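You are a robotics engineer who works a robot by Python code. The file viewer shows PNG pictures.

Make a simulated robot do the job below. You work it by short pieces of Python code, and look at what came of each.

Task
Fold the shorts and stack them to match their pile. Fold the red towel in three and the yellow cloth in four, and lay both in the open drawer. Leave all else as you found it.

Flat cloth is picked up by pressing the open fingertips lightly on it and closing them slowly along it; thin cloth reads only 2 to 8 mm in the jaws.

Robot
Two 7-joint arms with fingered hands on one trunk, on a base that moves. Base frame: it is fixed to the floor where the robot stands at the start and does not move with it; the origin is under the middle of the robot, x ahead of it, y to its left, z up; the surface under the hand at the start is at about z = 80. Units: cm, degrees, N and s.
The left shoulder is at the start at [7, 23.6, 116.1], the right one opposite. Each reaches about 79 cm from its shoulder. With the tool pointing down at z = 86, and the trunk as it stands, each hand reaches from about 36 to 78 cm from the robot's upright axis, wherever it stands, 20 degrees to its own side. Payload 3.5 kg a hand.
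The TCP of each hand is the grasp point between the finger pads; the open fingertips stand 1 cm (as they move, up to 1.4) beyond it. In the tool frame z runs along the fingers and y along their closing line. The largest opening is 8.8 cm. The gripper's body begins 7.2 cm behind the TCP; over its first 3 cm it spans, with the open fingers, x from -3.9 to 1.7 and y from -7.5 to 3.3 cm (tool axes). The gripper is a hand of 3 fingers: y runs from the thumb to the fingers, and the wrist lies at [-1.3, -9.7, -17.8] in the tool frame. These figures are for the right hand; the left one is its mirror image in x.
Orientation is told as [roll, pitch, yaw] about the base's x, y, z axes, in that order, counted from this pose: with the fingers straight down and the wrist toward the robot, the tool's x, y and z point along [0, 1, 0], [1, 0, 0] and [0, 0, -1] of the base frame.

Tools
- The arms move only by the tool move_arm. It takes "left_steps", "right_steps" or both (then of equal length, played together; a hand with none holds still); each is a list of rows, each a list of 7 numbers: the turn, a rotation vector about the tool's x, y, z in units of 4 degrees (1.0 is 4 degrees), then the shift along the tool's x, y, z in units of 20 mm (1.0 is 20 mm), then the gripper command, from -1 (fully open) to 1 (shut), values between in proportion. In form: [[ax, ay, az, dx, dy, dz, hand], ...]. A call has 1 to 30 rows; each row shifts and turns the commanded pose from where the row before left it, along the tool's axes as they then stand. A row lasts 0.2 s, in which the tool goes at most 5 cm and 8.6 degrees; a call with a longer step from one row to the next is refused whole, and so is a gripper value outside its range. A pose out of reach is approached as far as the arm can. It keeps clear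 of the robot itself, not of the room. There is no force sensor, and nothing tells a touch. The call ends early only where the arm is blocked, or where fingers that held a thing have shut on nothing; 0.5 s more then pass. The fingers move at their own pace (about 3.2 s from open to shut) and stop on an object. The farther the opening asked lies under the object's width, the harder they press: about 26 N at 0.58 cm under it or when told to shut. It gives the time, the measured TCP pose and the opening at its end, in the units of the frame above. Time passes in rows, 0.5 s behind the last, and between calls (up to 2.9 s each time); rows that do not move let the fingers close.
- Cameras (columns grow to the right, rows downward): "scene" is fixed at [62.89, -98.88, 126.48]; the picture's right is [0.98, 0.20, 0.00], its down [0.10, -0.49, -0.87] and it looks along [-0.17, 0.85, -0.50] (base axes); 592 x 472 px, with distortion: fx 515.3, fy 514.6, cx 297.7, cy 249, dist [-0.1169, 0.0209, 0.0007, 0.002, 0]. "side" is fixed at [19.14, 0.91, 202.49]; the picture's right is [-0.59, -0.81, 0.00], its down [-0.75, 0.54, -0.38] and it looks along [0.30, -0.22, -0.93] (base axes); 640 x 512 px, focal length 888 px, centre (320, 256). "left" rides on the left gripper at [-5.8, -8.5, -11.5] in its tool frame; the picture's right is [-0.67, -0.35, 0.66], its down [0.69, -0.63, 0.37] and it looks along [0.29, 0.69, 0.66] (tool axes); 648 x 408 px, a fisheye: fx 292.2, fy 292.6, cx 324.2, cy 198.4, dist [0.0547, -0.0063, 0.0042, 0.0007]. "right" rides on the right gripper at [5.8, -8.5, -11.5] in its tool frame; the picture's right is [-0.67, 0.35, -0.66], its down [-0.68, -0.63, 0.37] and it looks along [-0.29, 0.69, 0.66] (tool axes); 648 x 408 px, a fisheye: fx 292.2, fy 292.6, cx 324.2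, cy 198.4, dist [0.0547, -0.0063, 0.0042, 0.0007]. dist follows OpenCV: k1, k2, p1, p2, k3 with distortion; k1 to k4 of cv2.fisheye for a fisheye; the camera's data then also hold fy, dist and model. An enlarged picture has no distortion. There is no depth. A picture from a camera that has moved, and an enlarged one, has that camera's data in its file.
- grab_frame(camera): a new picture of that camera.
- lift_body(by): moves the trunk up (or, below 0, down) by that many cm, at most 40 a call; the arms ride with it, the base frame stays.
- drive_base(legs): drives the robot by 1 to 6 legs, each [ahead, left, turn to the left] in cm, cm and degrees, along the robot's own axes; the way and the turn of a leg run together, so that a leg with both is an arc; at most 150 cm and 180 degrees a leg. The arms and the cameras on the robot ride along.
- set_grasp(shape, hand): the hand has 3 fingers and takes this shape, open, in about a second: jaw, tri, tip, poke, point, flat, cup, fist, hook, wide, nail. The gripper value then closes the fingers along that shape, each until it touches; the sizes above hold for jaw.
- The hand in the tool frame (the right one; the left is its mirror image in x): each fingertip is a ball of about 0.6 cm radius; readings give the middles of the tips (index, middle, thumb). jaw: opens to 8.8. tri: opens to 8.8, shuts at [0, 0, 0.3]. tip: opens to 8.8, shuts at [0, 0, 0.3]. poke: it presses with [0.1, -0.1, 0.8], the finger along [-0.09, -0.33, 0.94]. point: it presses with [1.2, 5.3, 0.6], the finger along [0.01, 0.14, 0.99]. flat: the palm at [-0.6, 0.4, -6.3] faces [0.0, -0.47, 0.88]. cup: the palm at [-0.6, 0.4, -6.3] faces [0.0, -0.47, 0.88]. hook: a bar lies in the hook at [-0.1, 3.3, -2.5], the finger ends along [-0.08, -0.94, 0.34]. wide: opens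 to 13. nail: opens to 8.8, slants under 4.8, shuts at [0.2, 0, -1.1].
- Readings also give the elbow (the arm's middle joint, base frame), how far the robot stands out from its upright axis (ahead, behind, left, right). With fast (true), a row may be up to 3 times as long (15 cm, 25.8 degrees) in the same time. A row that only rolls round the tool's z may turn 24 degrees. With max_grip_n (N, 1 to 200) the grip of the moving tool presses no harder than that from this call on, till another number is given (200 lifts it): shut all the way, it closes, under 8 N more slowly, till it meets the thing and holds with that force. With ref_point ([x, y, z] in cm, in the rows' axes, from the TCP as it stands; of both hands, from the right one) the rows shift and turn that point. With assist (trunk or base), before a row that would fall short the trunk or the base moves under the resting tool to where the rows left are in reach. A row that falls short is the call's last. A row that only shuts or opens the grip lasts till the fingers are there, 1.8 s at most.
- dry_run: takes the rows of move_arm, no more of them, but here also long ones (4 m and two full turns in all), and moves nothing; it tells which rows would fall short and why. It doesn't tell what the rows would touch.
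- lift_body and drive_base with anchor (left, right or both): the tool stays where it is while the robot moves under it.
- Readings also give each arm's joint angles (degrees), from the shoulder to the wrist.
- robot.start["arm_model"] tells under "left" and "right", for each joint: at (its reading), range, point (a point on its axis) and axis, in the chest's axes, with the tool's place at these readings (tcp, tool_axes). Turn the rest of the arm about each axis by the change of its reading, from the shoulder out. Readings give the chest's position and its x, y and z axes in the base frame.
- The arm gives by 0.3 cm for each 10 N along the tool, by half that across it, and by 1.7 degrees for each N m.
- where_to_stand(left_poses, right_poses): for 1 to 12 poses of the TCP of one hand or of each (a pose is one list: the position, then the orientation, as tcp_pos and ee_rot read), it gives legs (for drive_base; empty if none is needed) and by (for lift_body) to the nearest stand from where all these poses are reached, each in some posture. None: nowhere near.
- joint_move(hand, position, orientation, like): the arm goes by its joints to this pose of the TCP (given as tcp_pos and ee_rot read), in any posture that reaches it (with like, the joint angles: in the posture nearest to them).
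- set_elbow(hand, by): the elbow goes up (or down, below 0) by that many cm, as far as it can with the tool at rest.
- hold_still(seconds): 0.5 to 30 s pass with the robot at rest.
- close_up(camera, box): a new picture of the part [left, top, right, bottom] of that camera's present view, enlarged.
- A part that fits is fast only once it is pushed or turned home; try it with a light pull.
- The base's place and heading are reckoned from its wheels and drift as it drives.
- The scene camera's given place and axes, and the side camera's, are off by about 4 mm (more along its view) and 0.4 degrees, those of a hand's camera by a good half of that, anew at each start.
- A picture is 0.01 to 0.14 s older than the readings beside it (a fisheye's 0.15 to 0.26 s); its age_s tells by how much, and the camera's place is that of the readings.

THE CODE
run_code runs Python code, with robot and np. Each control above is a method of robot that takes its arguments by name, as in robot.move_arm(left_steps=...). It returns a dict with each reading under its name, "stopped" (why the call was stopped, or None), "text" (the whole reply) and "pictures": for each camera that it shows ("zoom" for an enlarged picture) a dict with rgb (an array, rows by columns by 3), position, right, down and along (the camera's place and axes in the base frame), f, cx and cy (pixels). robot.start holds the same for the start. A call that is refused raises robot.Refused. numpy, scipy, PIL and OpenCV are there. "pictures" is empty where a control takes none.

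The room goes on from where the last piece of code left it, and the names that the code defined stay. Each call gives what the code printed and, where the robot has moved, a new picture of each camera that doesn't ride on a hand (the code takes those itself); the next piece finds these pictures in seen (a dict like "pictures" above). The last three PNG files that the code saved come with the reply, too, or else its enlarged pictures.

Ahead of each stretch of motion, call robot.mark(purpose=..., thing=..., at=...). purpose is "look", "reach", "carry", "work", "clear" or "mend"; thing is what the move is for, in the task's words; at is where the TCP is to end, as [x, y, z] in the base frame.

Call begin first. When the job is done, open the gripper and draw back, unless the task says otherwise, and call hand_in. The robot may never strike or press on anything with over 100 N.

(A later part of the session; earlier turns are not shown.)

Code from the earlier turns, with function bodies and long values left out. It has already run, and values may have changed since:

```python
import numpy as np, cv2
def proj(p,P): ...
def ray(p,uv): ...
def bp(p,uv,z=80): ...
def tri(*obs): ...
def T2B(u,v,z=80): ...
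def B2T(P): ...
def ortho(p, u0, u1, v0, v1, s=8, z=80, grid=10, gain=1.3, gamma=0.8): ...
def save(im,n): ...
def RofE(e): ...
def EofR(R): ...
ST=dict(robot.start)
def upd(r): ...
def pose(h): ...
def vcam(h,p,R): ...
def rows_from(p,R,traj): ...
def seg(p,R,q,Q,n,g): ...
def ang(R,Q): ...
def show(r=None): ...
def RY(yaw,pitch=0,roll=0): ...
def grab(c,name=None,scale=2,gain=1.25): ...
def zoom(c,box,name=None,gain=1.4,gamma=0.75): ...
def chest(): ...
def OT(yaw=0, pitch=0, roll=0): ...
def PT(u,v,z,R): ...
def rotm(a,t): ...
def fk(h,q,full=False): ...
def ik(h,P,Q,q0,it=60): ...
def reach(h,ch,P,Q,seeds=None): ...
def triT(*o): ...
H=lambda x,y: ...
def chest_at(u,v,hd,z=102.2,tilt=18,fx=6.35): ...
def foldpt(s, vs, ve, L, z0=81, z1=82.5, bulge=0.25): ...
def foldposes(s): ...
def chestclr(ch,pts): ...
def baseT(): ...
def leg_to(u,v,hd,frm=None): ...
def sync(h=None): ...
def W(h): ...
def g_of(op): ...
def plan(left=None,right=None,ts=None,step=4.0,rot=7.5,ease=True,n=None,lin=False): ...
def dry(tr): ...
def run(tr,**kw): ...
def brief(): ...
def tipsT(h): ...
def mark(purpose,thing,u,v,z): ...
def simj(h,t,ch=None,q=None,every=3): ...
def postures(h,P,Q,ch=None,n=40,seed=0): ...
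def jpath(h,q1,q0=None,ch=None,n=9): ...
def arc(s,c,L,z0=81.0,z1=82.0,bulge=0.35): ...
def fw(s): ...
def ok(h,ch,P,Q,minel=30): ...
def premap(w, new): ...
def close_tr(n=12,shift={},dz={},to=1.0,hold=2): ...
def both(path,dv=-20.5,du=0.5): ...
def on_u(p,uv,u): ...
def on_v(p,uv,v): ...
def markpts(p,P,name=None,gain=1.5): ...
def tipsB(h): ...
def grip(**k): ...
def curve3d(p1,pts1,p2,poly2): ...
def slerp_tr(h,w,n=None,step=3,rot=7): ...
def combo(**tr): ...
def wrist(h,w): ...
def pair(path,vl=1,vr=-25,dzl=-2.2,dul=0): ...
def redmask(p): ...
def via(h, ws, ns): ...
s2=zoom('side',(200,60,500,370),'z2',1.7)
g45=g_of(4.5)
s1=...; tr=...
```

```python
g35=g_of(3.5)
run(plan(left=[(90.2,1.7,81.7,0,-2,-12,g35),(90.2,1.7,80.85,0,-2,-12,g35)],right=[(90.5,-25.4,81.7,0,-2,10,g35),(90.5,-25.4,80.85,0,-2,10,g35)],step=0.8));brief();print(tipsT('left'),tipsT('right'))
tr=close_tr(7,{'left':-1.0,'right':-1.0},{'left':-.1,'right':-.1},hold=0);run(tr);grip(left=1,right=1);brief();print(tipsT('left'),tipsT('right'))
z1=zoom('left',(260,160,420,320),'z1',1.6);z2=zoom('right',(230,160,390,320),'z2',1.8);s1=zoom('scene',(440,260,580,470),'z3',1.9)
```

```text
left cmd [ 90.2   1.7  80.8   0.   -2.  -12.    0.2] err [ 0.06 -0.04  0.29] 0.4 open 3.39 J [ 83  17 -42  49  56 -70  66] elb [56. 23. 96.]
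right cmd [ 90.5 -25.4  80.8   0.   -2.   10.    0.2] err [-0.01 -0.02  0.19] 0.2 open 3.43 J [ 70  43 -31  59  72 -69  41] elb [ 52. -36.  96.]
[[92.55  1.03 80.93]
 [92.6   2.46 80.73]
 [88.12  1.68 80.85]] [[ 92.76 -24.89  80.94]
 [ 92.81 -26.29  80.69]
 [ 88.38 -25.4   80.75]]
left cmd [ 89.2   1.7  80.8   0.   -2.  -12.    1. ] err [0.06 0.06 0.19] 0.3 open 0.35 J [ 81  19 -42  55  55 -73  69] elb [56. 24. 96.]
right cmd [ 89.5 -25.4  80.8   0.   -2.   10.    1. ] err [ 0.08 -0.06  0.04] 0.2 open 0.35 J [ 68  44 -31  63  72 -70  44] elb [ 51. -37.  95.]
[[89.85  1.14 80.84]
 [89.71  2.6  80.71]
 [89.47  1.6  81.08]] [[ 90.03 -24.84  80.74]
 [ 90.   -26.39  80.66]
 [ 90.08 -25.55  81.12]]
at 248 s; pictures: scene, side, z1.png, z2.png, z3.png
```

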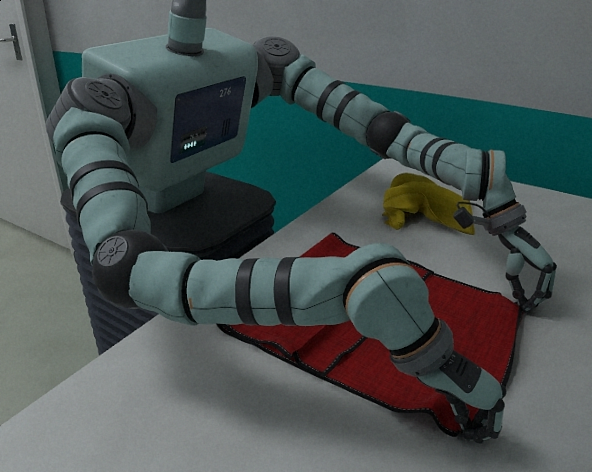

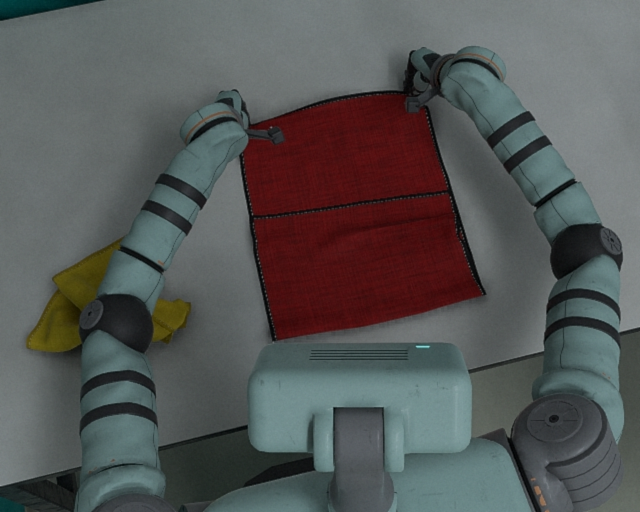

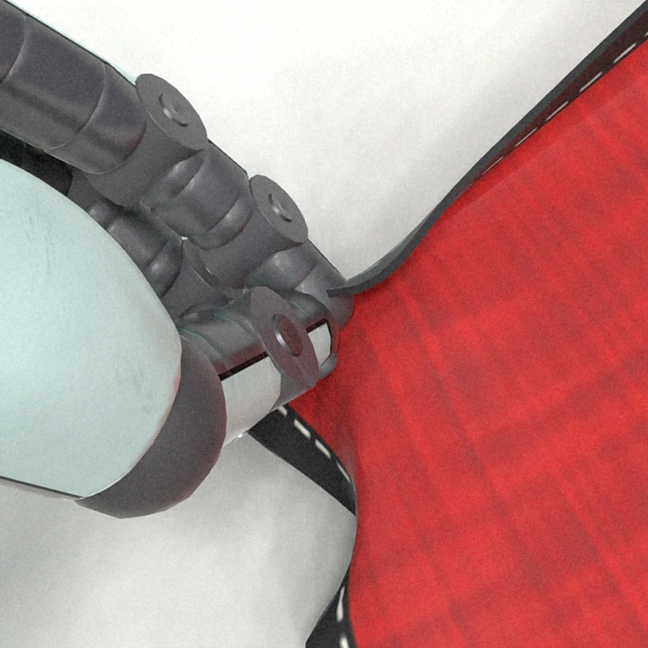

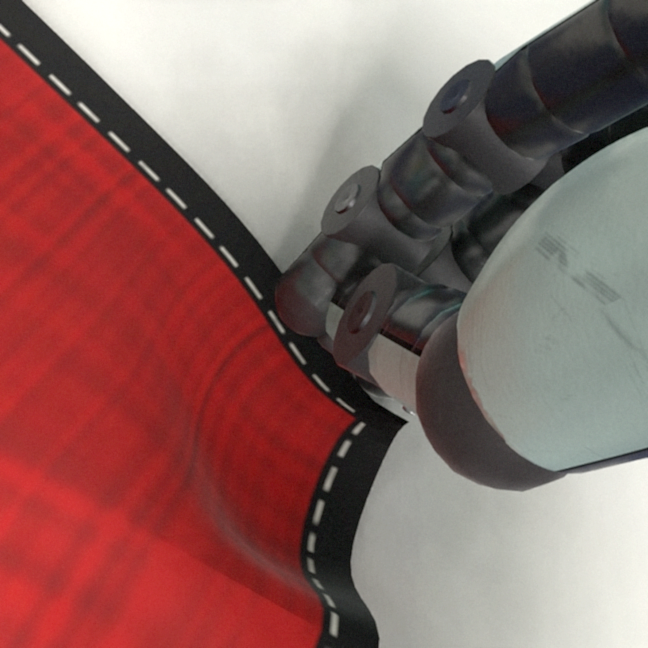

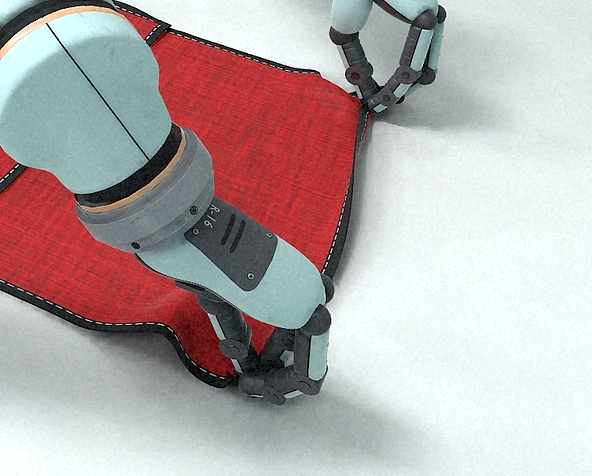

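```python
mark('mend','the red towel: far corners',89.5,-25.4,83.5)
tr={'left':via('left',[(89.0,1.7,83.6,0,-2,-12,1)],[8]),'right':via('right',[(89.7,-25.4,83.3,0,-5,8,g_of(2)),(89.7,-25.4,83.3,0,-7,6,g_of(4.2))],[3,5])}
run(tr);brief();print(tipsT('left'),tipsT('right'))
z1=zoom('left',(260,160,420,320),'z1',1.6);b=grab('right');s1=zoom('scene',(420,260,580,470),'z3',1.9)
save(ortho(b,80,96,-32,-16,35,z=80.3,grid=2,gain=1.6),'o1')
```

```text
left cmd [ 89.    1.7  83.6   0.   -2.  -12.    1. ] err [ 0.06  0.05 -0.19] 0.4 open 0.04 J [ 82  20 -40  58  57 -78  71] elb [56. 24. 96.]
right cmd [ 89.7 -25.4  83.3   0.   -7.    6.    0. ] err [ 0.06 -0.11 -0.14] 0.4 open 3.94 J [ 67  46 -32  71  65 -70  48] elb [ 51. -38.  95.]
[[89.65  1.13 83.3 ]
 [89.43  2.67 83.18]
 [89.05  1.6  83.49]] [[ 92.38 -24.96  83.25]
 [ 92.52 -26.45  83.05]
 [ 87.17 -25.46  82.53]]
at 250 s; pictures: scene, side, z1.png, z3.png, o1.png
```

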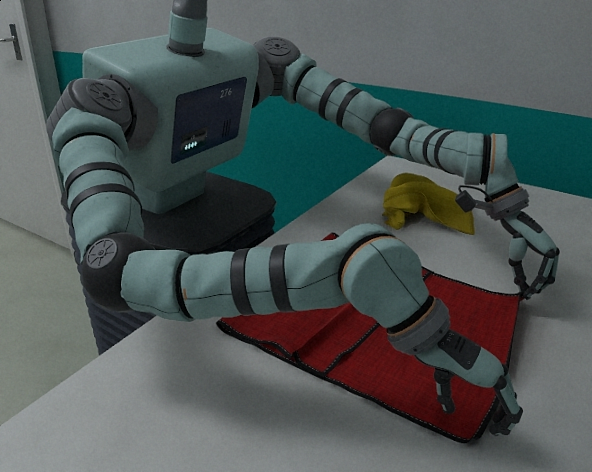

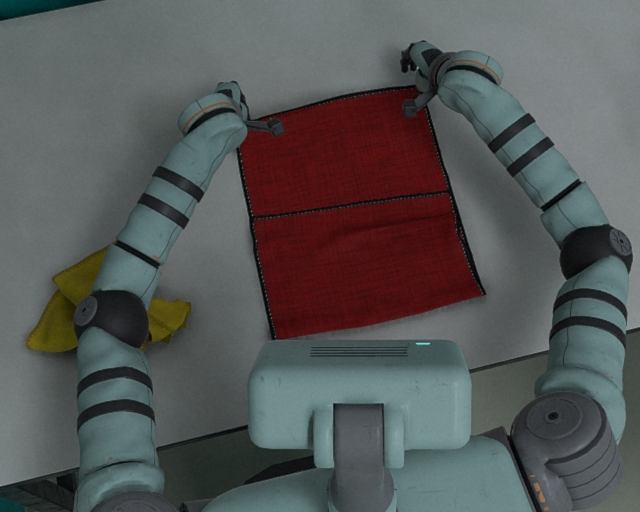

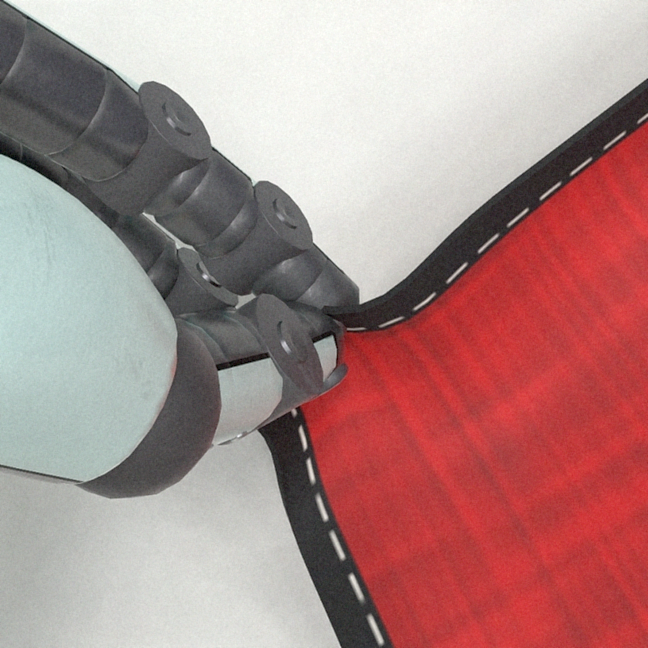

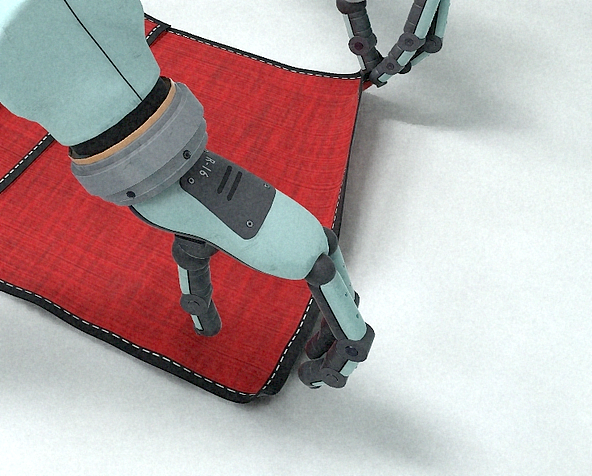

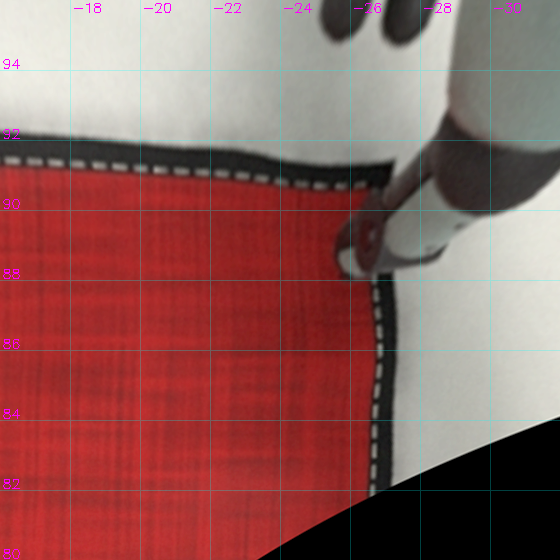

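```python
g32=g_of(3.2)
run(plan(right=[(90.4,-25.5,81.8,0,-5,4,g32),(90.4,-25.5,80.75,0,-5,4,g32)],step=0.7));brief();print(tipsT('right'))
z2=zoom('right',(230,160,390,320),'z1',1.8)
tr=close_tr(5,{'right':-0.9},{'right':-.3},to=g_of(1.4),hold=0);run(tr);brief();print(tipsT('right'))
z2=zoom('right',(230,160,390,320),'z2',1.8);s1=zoom('scene',(430,390,520,460),'z3',1.9)
```

```text
left cmd [ 89.    1.7  83.6   0.   -2.  -12.    1. ] err [ 0.01  0.03 -0.15] 0.4 open 0.04 J [ 82  20 -40  57  57 -78  71] elb [56. 24. 96.]
right cmd [ 90.4 -25.5  80.8   0.   -5.    4.    0.3] err [ 0.12 -0.02  0.33] 0.3 open 3.2 J [ 68  43 -33  64  64 -69  45] elb [ 52. -37.  95.]
[[ 92.78 -24.99  80.97]
 [ 92.75 -26.48  80.9 ]
 [ 88.66 -25.52  80.77]]
left cmd [ 89.    1.7  83.6   0.   -2.  -12.    1. ] err [ 0.04  0.03 -0.16] 0.4 open 0.04 J [ 82  20 -40  57  57 -78  71] elb [56. 24. 96.]
right cmd [ 89.5 -25.5  80.4   0.   -5.    4.    0.7] err [ 0.14 -0.    0.24] 0.3 open 1.6 J [ 67  44 -33  68  64 -70  47] elb [ 51. -37.  94.]
[[ 90.37 -24.96  80.59]
 [ 90.7  -26.36  80.65]
 [ 89.48 -25.39  80.88]]
at 253 s; pictures: scene, side, z1.png, z2.png, z3.png
```

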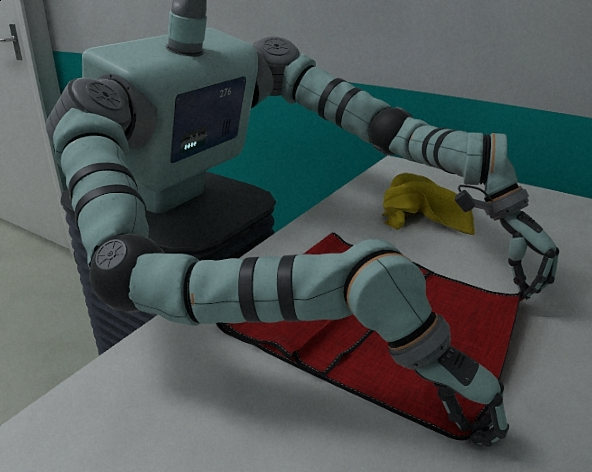

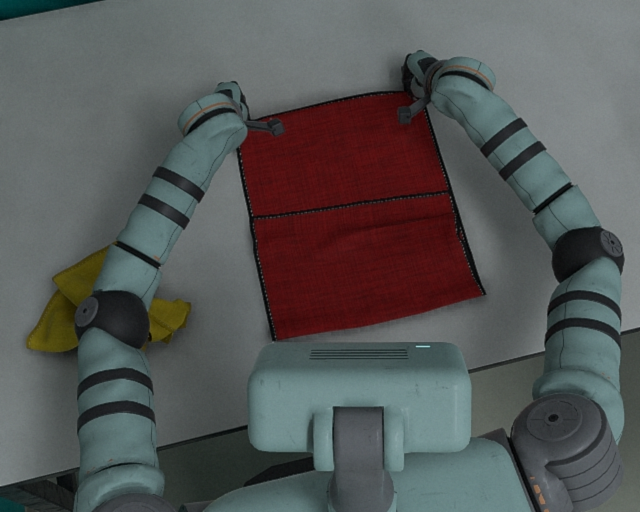

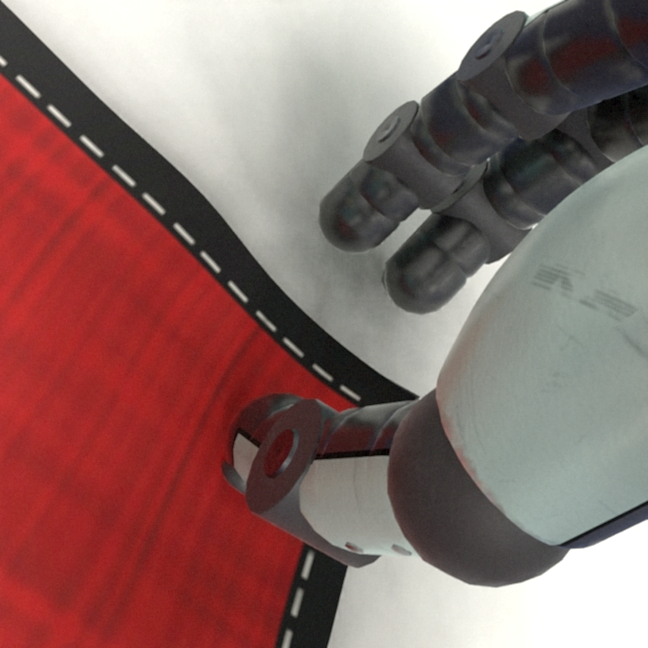

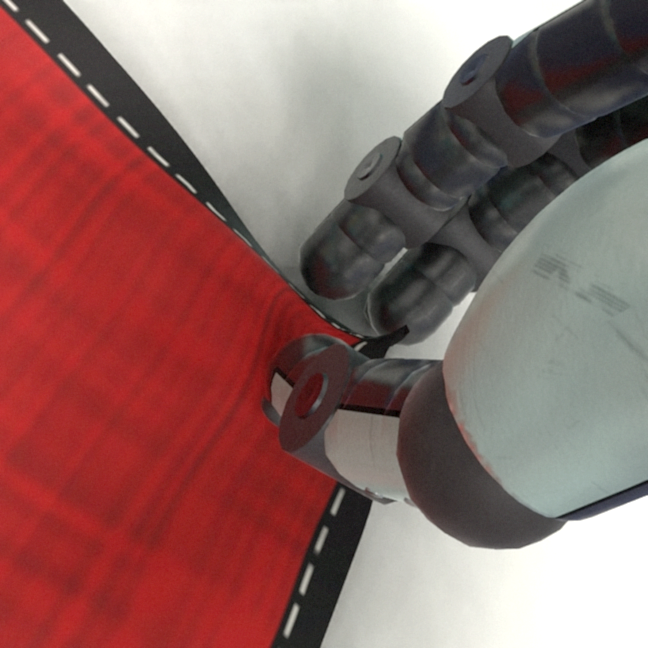

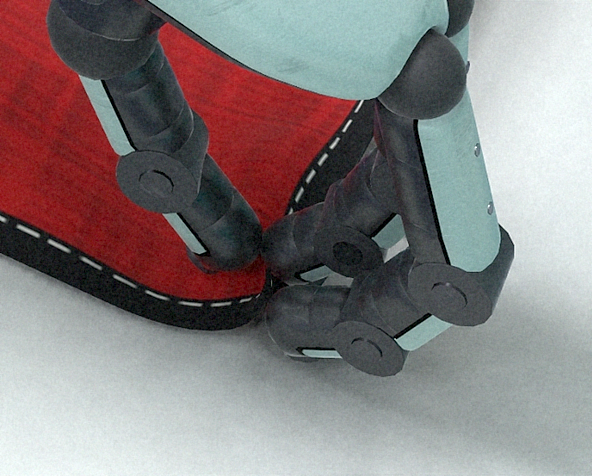

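```python
print(W('left'),W('right'))
```

```text
[ 89.    1.7  83.6   0.   -2.  -12.    1. ] [ 89.5  -25.5   80.45   0.    -5.     4.     0.68]
at 253 s; pictures: none, as the robot has not moved
```

```python
mark('reach','red towel',89.5,-25.5,80.5)
r=grip(right=1.0);brief()
mark('work','red towel',89,-25.3,84)
r=run(plan(right=[(89,-25.3,84,0,-4,10,1)],step=1.5));brief()
a=grab('right','a');b=grab('left','b')
s=grab('side');c=grab('scene')
save(np.hstack([ortho(s,45,100,-40,20,s=9),ortho(c,45,100,-40,20,s=9)]),'c')
```

```text
left cmd [ 89.    1.7  83.6   0.   -2.  -12.    1. ] err [ 0.03  0.04 -0.11] 0.4 open 0.04 J [ 82  20 -40  57  57 -78  71] elb [56. 24. 96.]
right cmd [ 89.5 -25.5  80.4   0.   -5.    4.    1. ] err [0.15 0.08 0.31] 0.4 open 0.7 J [ 66  45 -33  68  64 -70  48] elb [ 51. -37.  94.]
left cmd [ 89.    1.7  83.6   0.   -2.  -12.    1. ] err [ 0.08 -0.03 -0.13] 0.4 open 0.04 J [ 82  20 -40  58  57 -78  71] elb [56. 24. 96.]
right cmd [ 89.  -25.3  84.    0.   -4.   10.    1. ] err [ 0.05 -0.05 -0.15] 0.2 open 0.43 J [ 67  47 -30  70  72 -73  48] elb [ 51. -38.  96.]
at 255 s; pictures: scene, side, a.png, b.png, c.png
```

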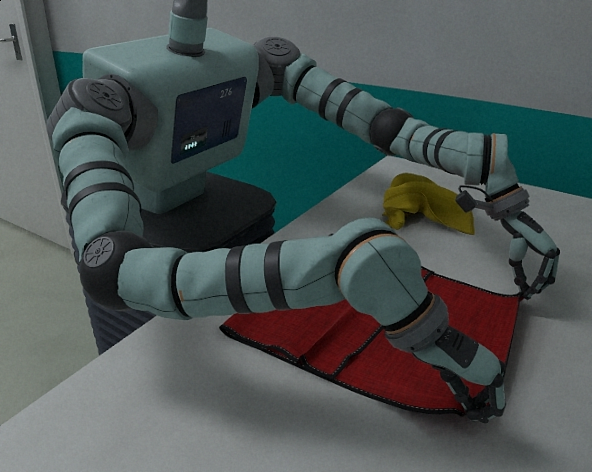

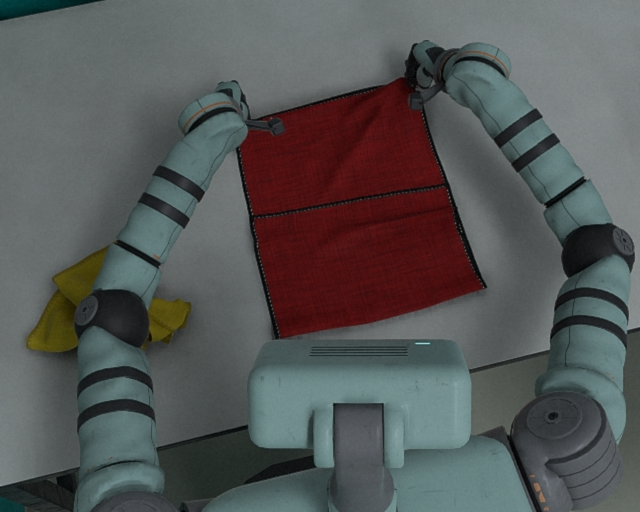

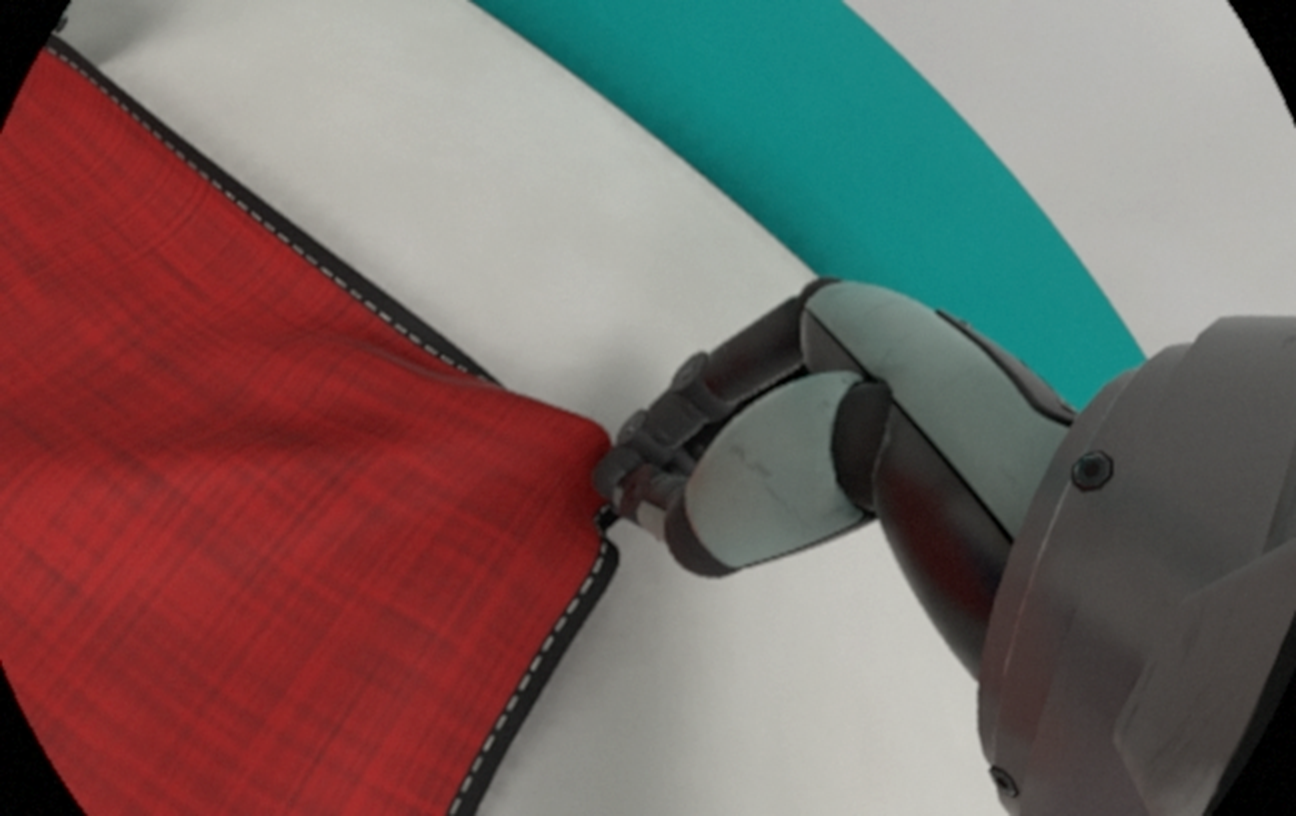

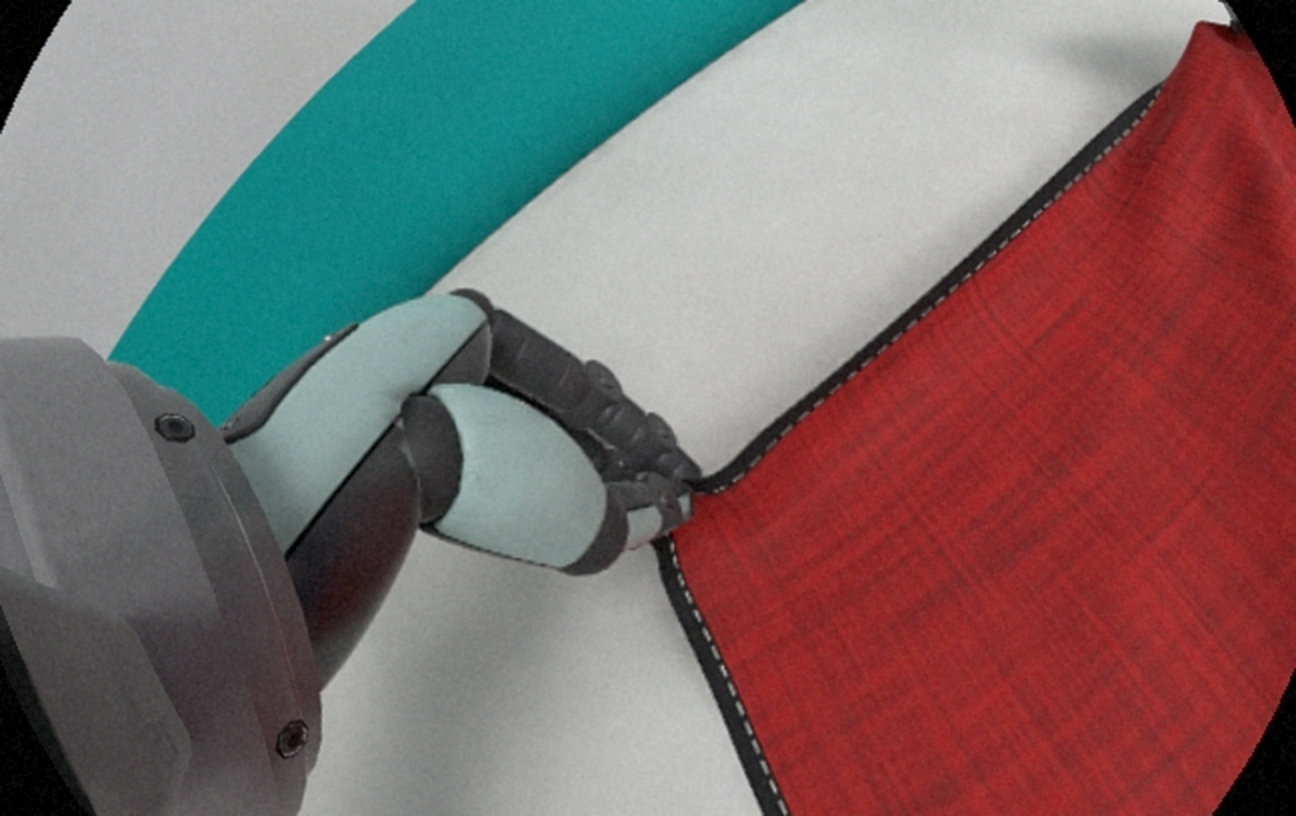

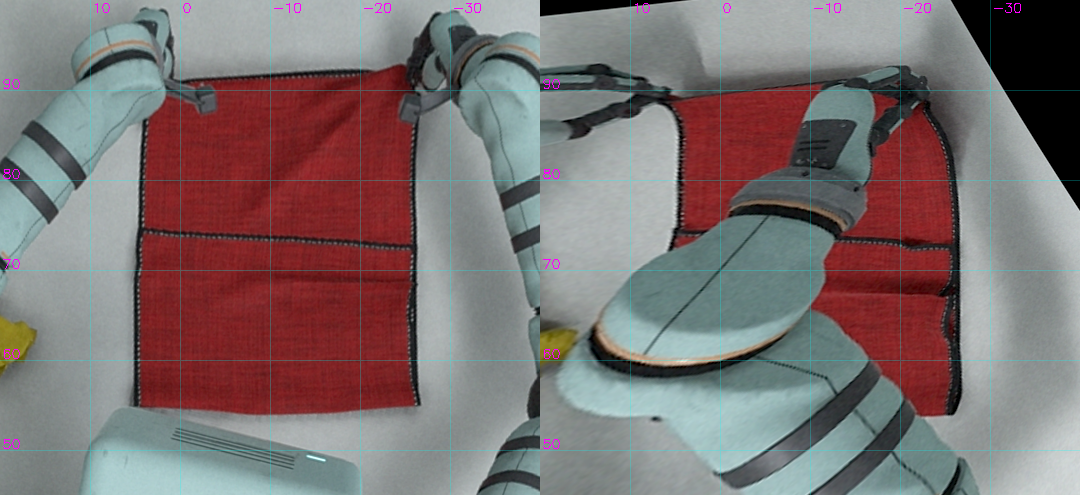

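```python
z1=zoom('right',(220,170,380,300),'a')
z2=zoom('scene',(420,350,540,440),'b')
z3=zoom('left',(560,0,648,70),'c')
print(tipsT('right'))
```

```text
[[ 89.38 -24.88  83.84]
 [ 89.76 -26.08  83.54]
 [ 89.2  -25.45  84.04]]
at 255 s; pictures: a.png, b.png, c.png
```

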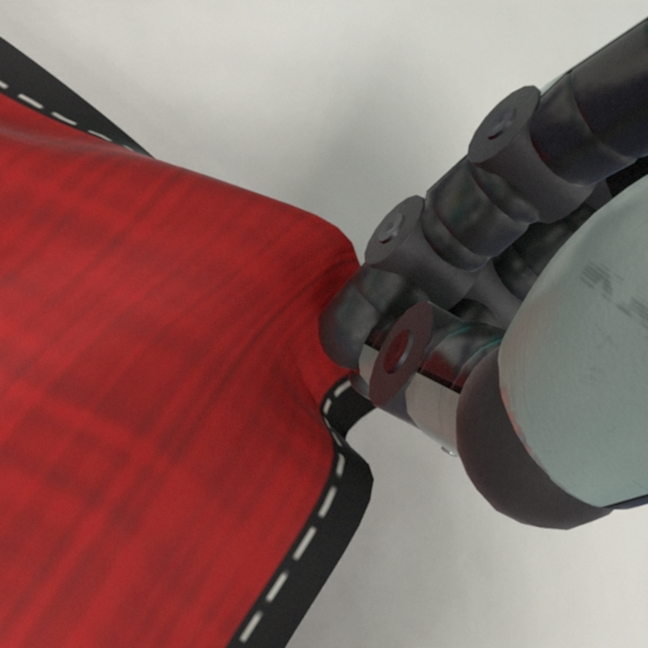

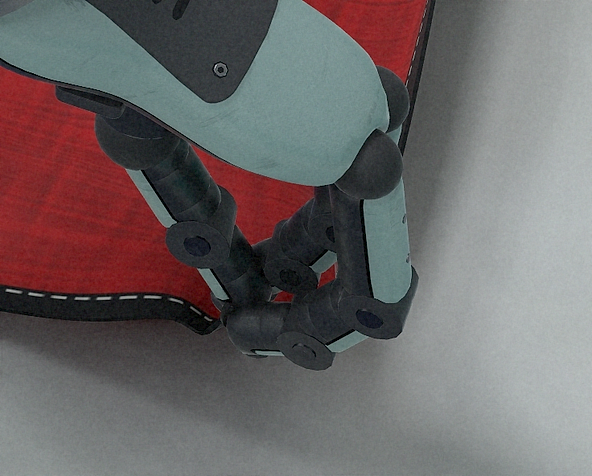

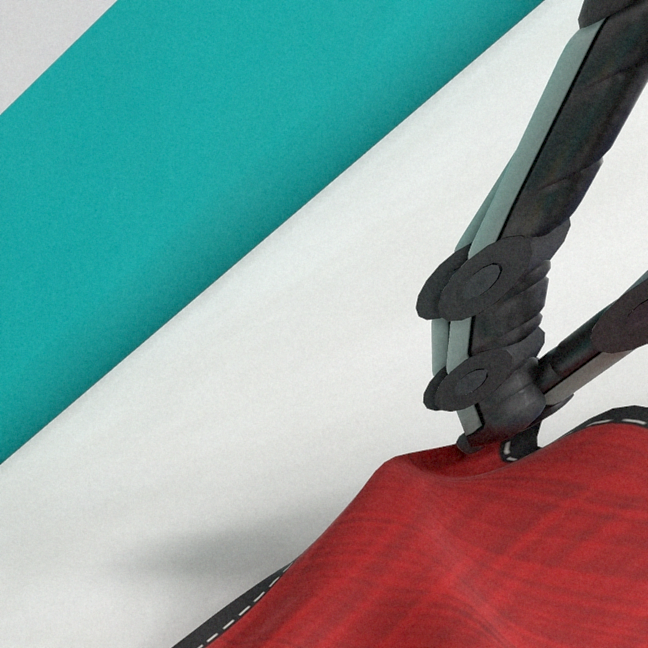

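```python
L1=[(85.5,2.3,90.5,0,0,-18,1),(76,2.9,96,0,-6,-22,1)]
R1=[(85.5,-25.7,90.5,0,0,18,1),(76,-25.4,96,0,-6,22,1)]
L2=[(65,3.2,93,0,-18,-27,1),(59,3.4,86.5,0,-26,-30,1),(57.5,3.4,83.2,0,-28,-30,1)]
R2=[(65,-25.0,93,0,-18,27,1),(59,-24.8,86.5,0,-26,30,1),(57.5,-24.8,83.2,0,-28,30,1)]
tr=plan(left=L1+L2,right=R1+R2,step=2.5)
ok=dry(tr)
print(wrist('left',L2[-1]),wrist('right',R2[-1]))
if ok:
    mark('work','red towel',76,-11,96)
    r=run(plan(left=L1,right=R1,step=2.3));brief()
    a=grab('right','a');b=grab('left','b')
```

```text
19 rows: left hand would fall short: row 17, 18 (row 17: the arm would meet the robot's body; short by 2.3 cm and 2.0 degrees; another posture of the arm reaches the last pose; with assist the robot looks for a place from which the rows are in reach)
[42.  13.4 91.7] [ 42.  -34.8  91.7]
at 255 s; pictures: scene, side
```

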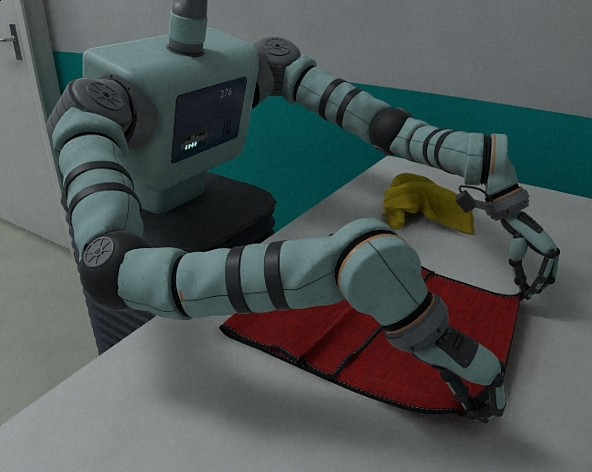

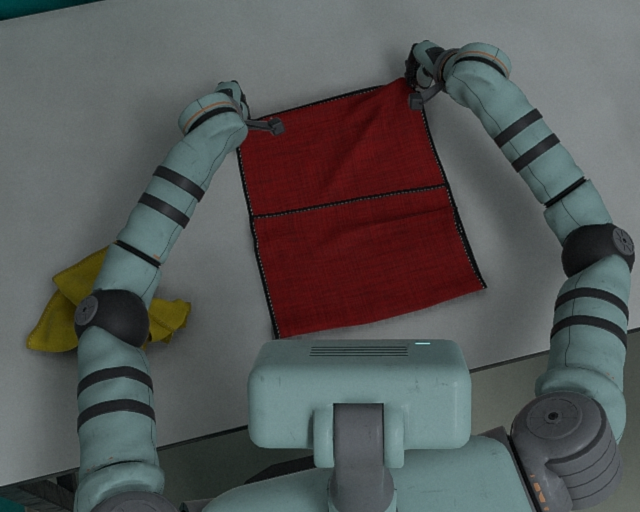

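```python
for (yw,pt,rl) in [(-15,-24,-25),(-10,-20,-25),(0,-15,-30),(-20,-28,-20)]:
    L2=[(65,3.2,93,yw*.7,pt*.65,rl*.9,1),(59,3.4,86.5,yw,pt*.93,rl,1),(57,3.4,83.2,yw,pt,rl,1)]
    R2=[(65,-25.0,93,0,-18,27,1),(59,-24.8,86.5,0,-26,30,1),(57.5,-24.8,83.2,0,-28,30,1)]
    tr=plan(left=L1+L2,right=R1+R2,step=2.5)
    print((yw,pt,rl),wrist('left',L2[-1]));ok=dry(tr)
```

```text
(-15, -24, -25) [44.6 15.7 93.5]
19 rows: every row is in reach
(-10, -20, -25) [44.3 14.5 94.5]
19 rows: every row is in reach
(0, -15, -30) [43.8 13.4 95. ]
19 rows: every row is in reach
(-20, -28, -20) [44.3 15.8 93. ]
19 rows: every row is in reach
at 255 s; pictures: scene, side
```

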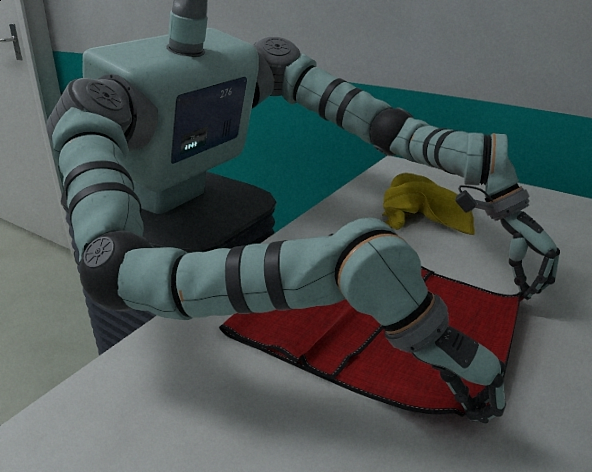

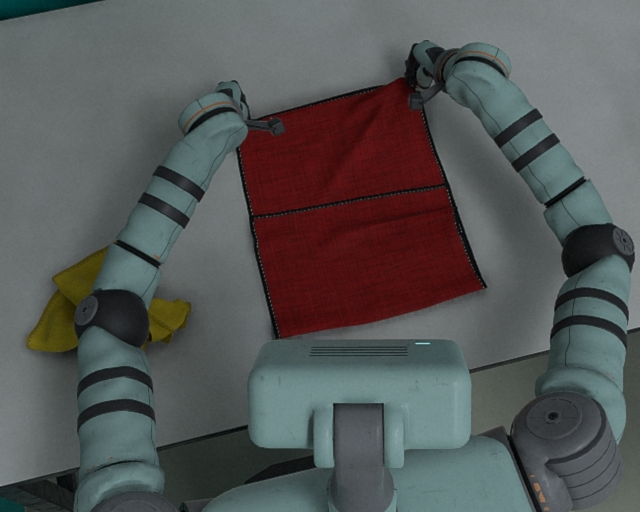

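```python
L1=[(85.5,2.3,90.5,0,0,-16,1),(75,2.9,96,-4,-7,-20,1)]
R1=[(85.5,-25.7,90.5,0,0,16,1),(75,-25.4,96,3,-7,20,1)]
mark('work','red towel',75,-11,96)
r=run(plan(left=L1,right=R1,step=2.3));brief()
a=grab('right','a');b=grab('left','b')
```

```text
left cmd [ 75.    2.9  96.   -4.   -7.  -20.    1. ] err [ 0.05  0.02 -0.19] 0.3 open 0.0 J [  74   36  -33  108   75 -106  100] elb [54. 34. 96.]
right cmd [ 75.  -25.4  96.    3.   -7.   20.    1. ] err [ 0.05  0.03 -0.2 ] 0.2 open 0.08 J [ 52  70 -14 109  93 -82  67] elb [ 42. -48.  99.]
at 258 s; pictures: scene, side, a.png, b.png
```

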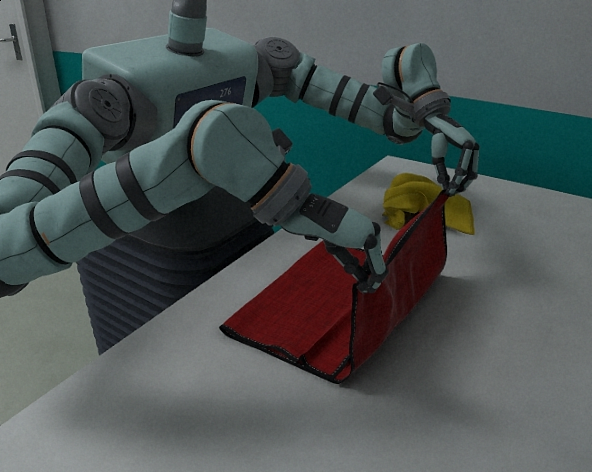

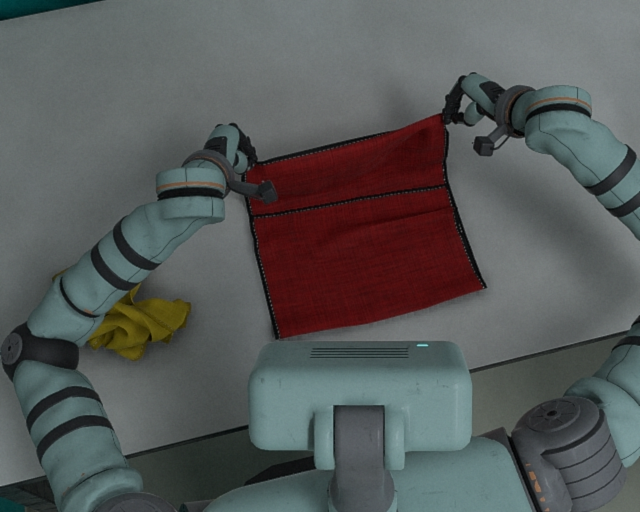

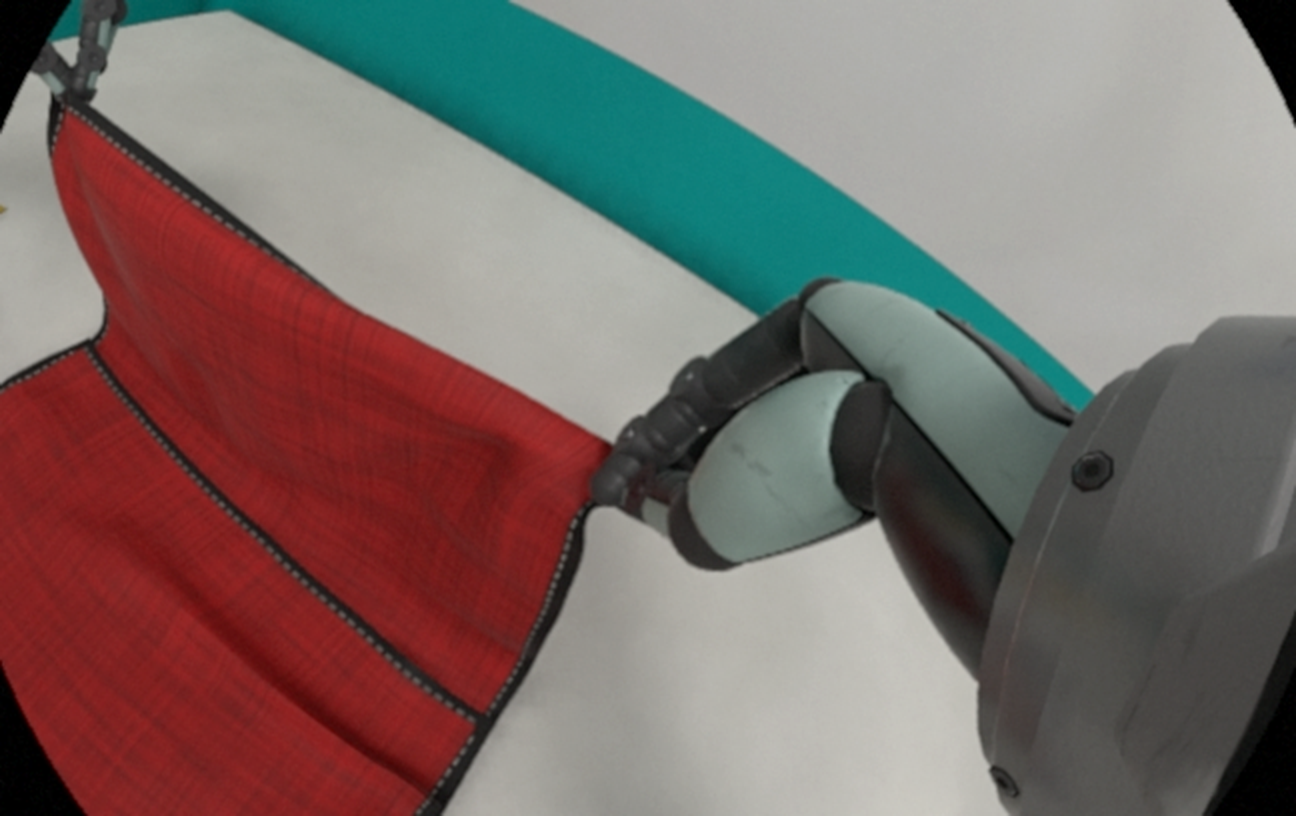

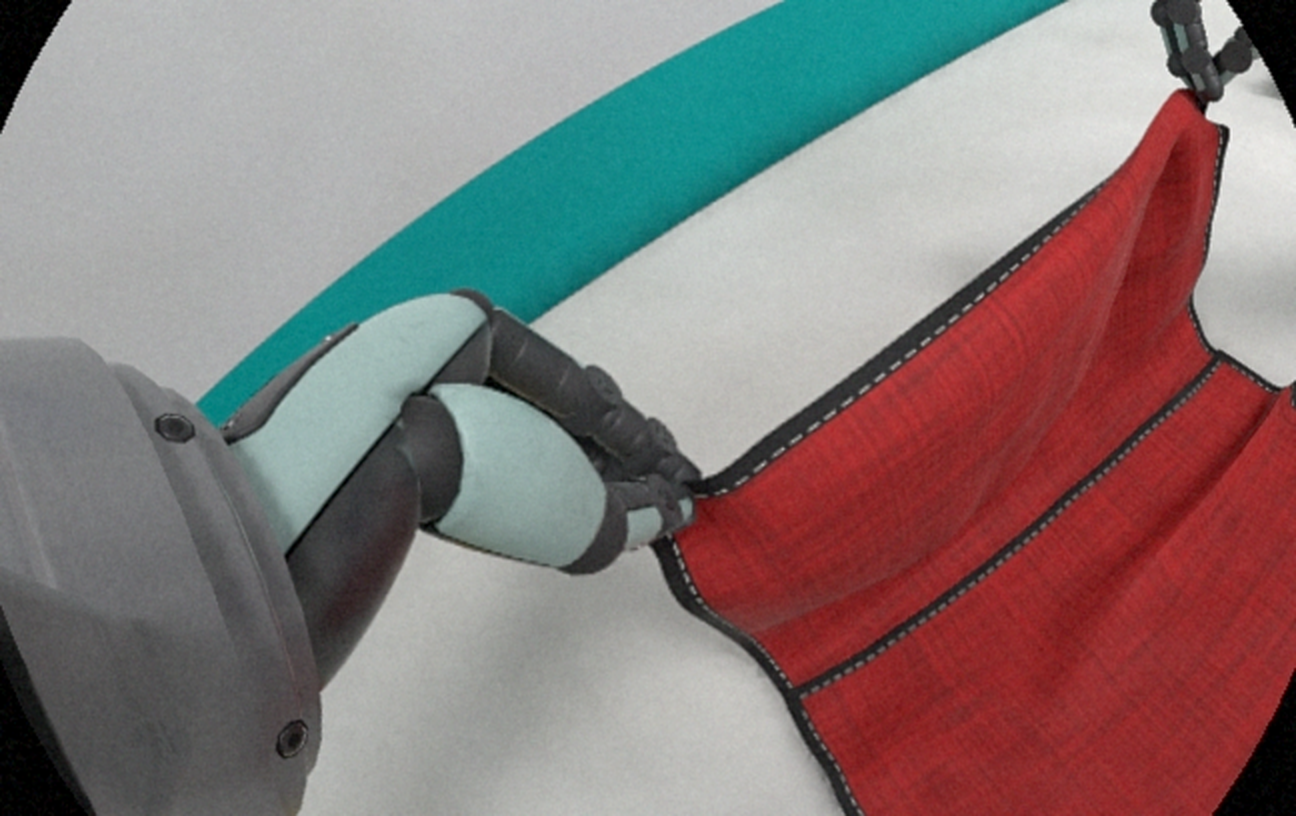

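```python
z1=zoom('scene',(300,170,480,400),'a',gain=1.8)
z2=zoom('scene',(335,245,415,310),'b',gain=2)
z3=zoom('left',(530,10,640,110),'c')
```

```text
at 258 s; pictures: a.png, b.png, c.png
```

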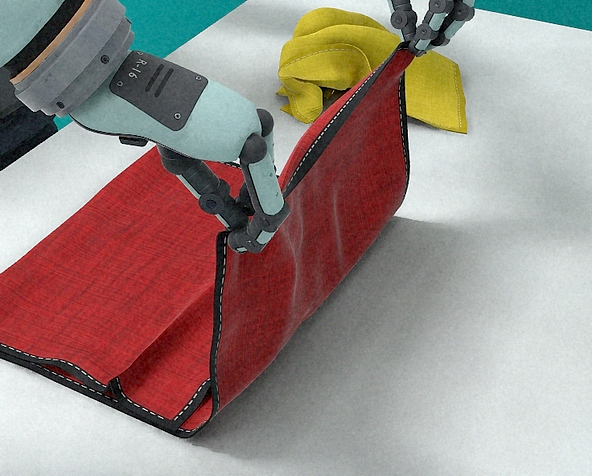

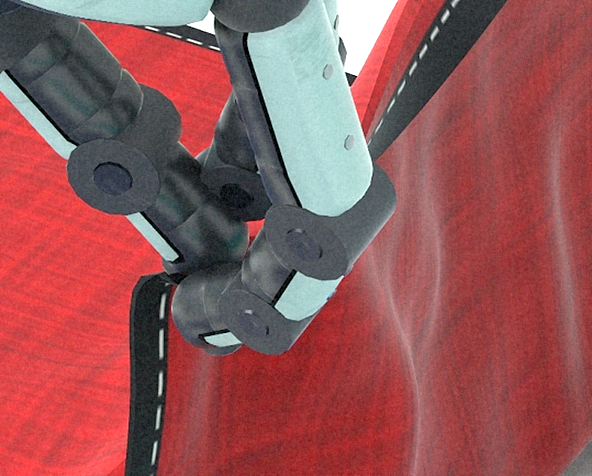

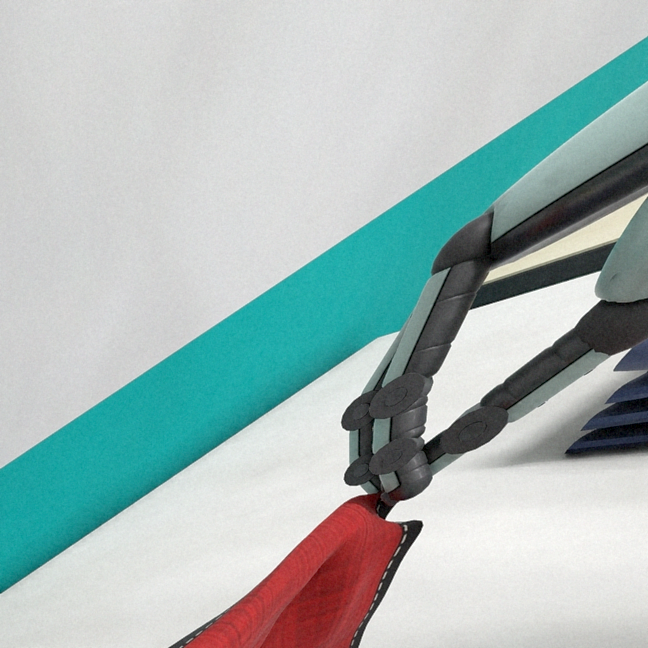

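```python
L2=[(66,3.3,93,-10,-16,-23,1),(59.5,3.5,87,-15,-22,-25,1),(57.6,3.6,83.6,-15,-24,-25,1)]
R2=[(66.5,-25.1,92.5,5,-10,22,1),(60.3,-24.9,87,7,-12,24,1),(58.3,-24.8,84.0,8,-12,24,1)]
tr=plan(left=L2,right=R2,step=2.2)
if dry(tr):
    mark('work','red towel',58,-11,83.8)
    r=run(tr);brief()
    a=grab('right','a');b=grab('left','b')
    z1=zoom('scene',(190,220,410,400),'c',gain=1.8)
```

```text
12 rows: every row is in reach
STOPPED stopped in row 10 (left hand): the arm was blocked; the commanded pose is now the measured one
left cmd [ 61.3   3.5  89.2 -14.4 -20.4 -24.2   1. ] err [0. 0. 0.] 0.0 open 0.0 J [ 47  41 -36 142  49 -92  95] elb [45. 40. 86.]
right cmd [ 62.  -24.9  88.7   6.1 -12.2  23.7   1. ] err [0. 0. 0.] 0.0 open 0.08 J [  9  69  11 136  81 -64  63] elb [ 28. -51.  94.]
at 261 s; pictures: scene, side, a.png, b.png, c.png
```

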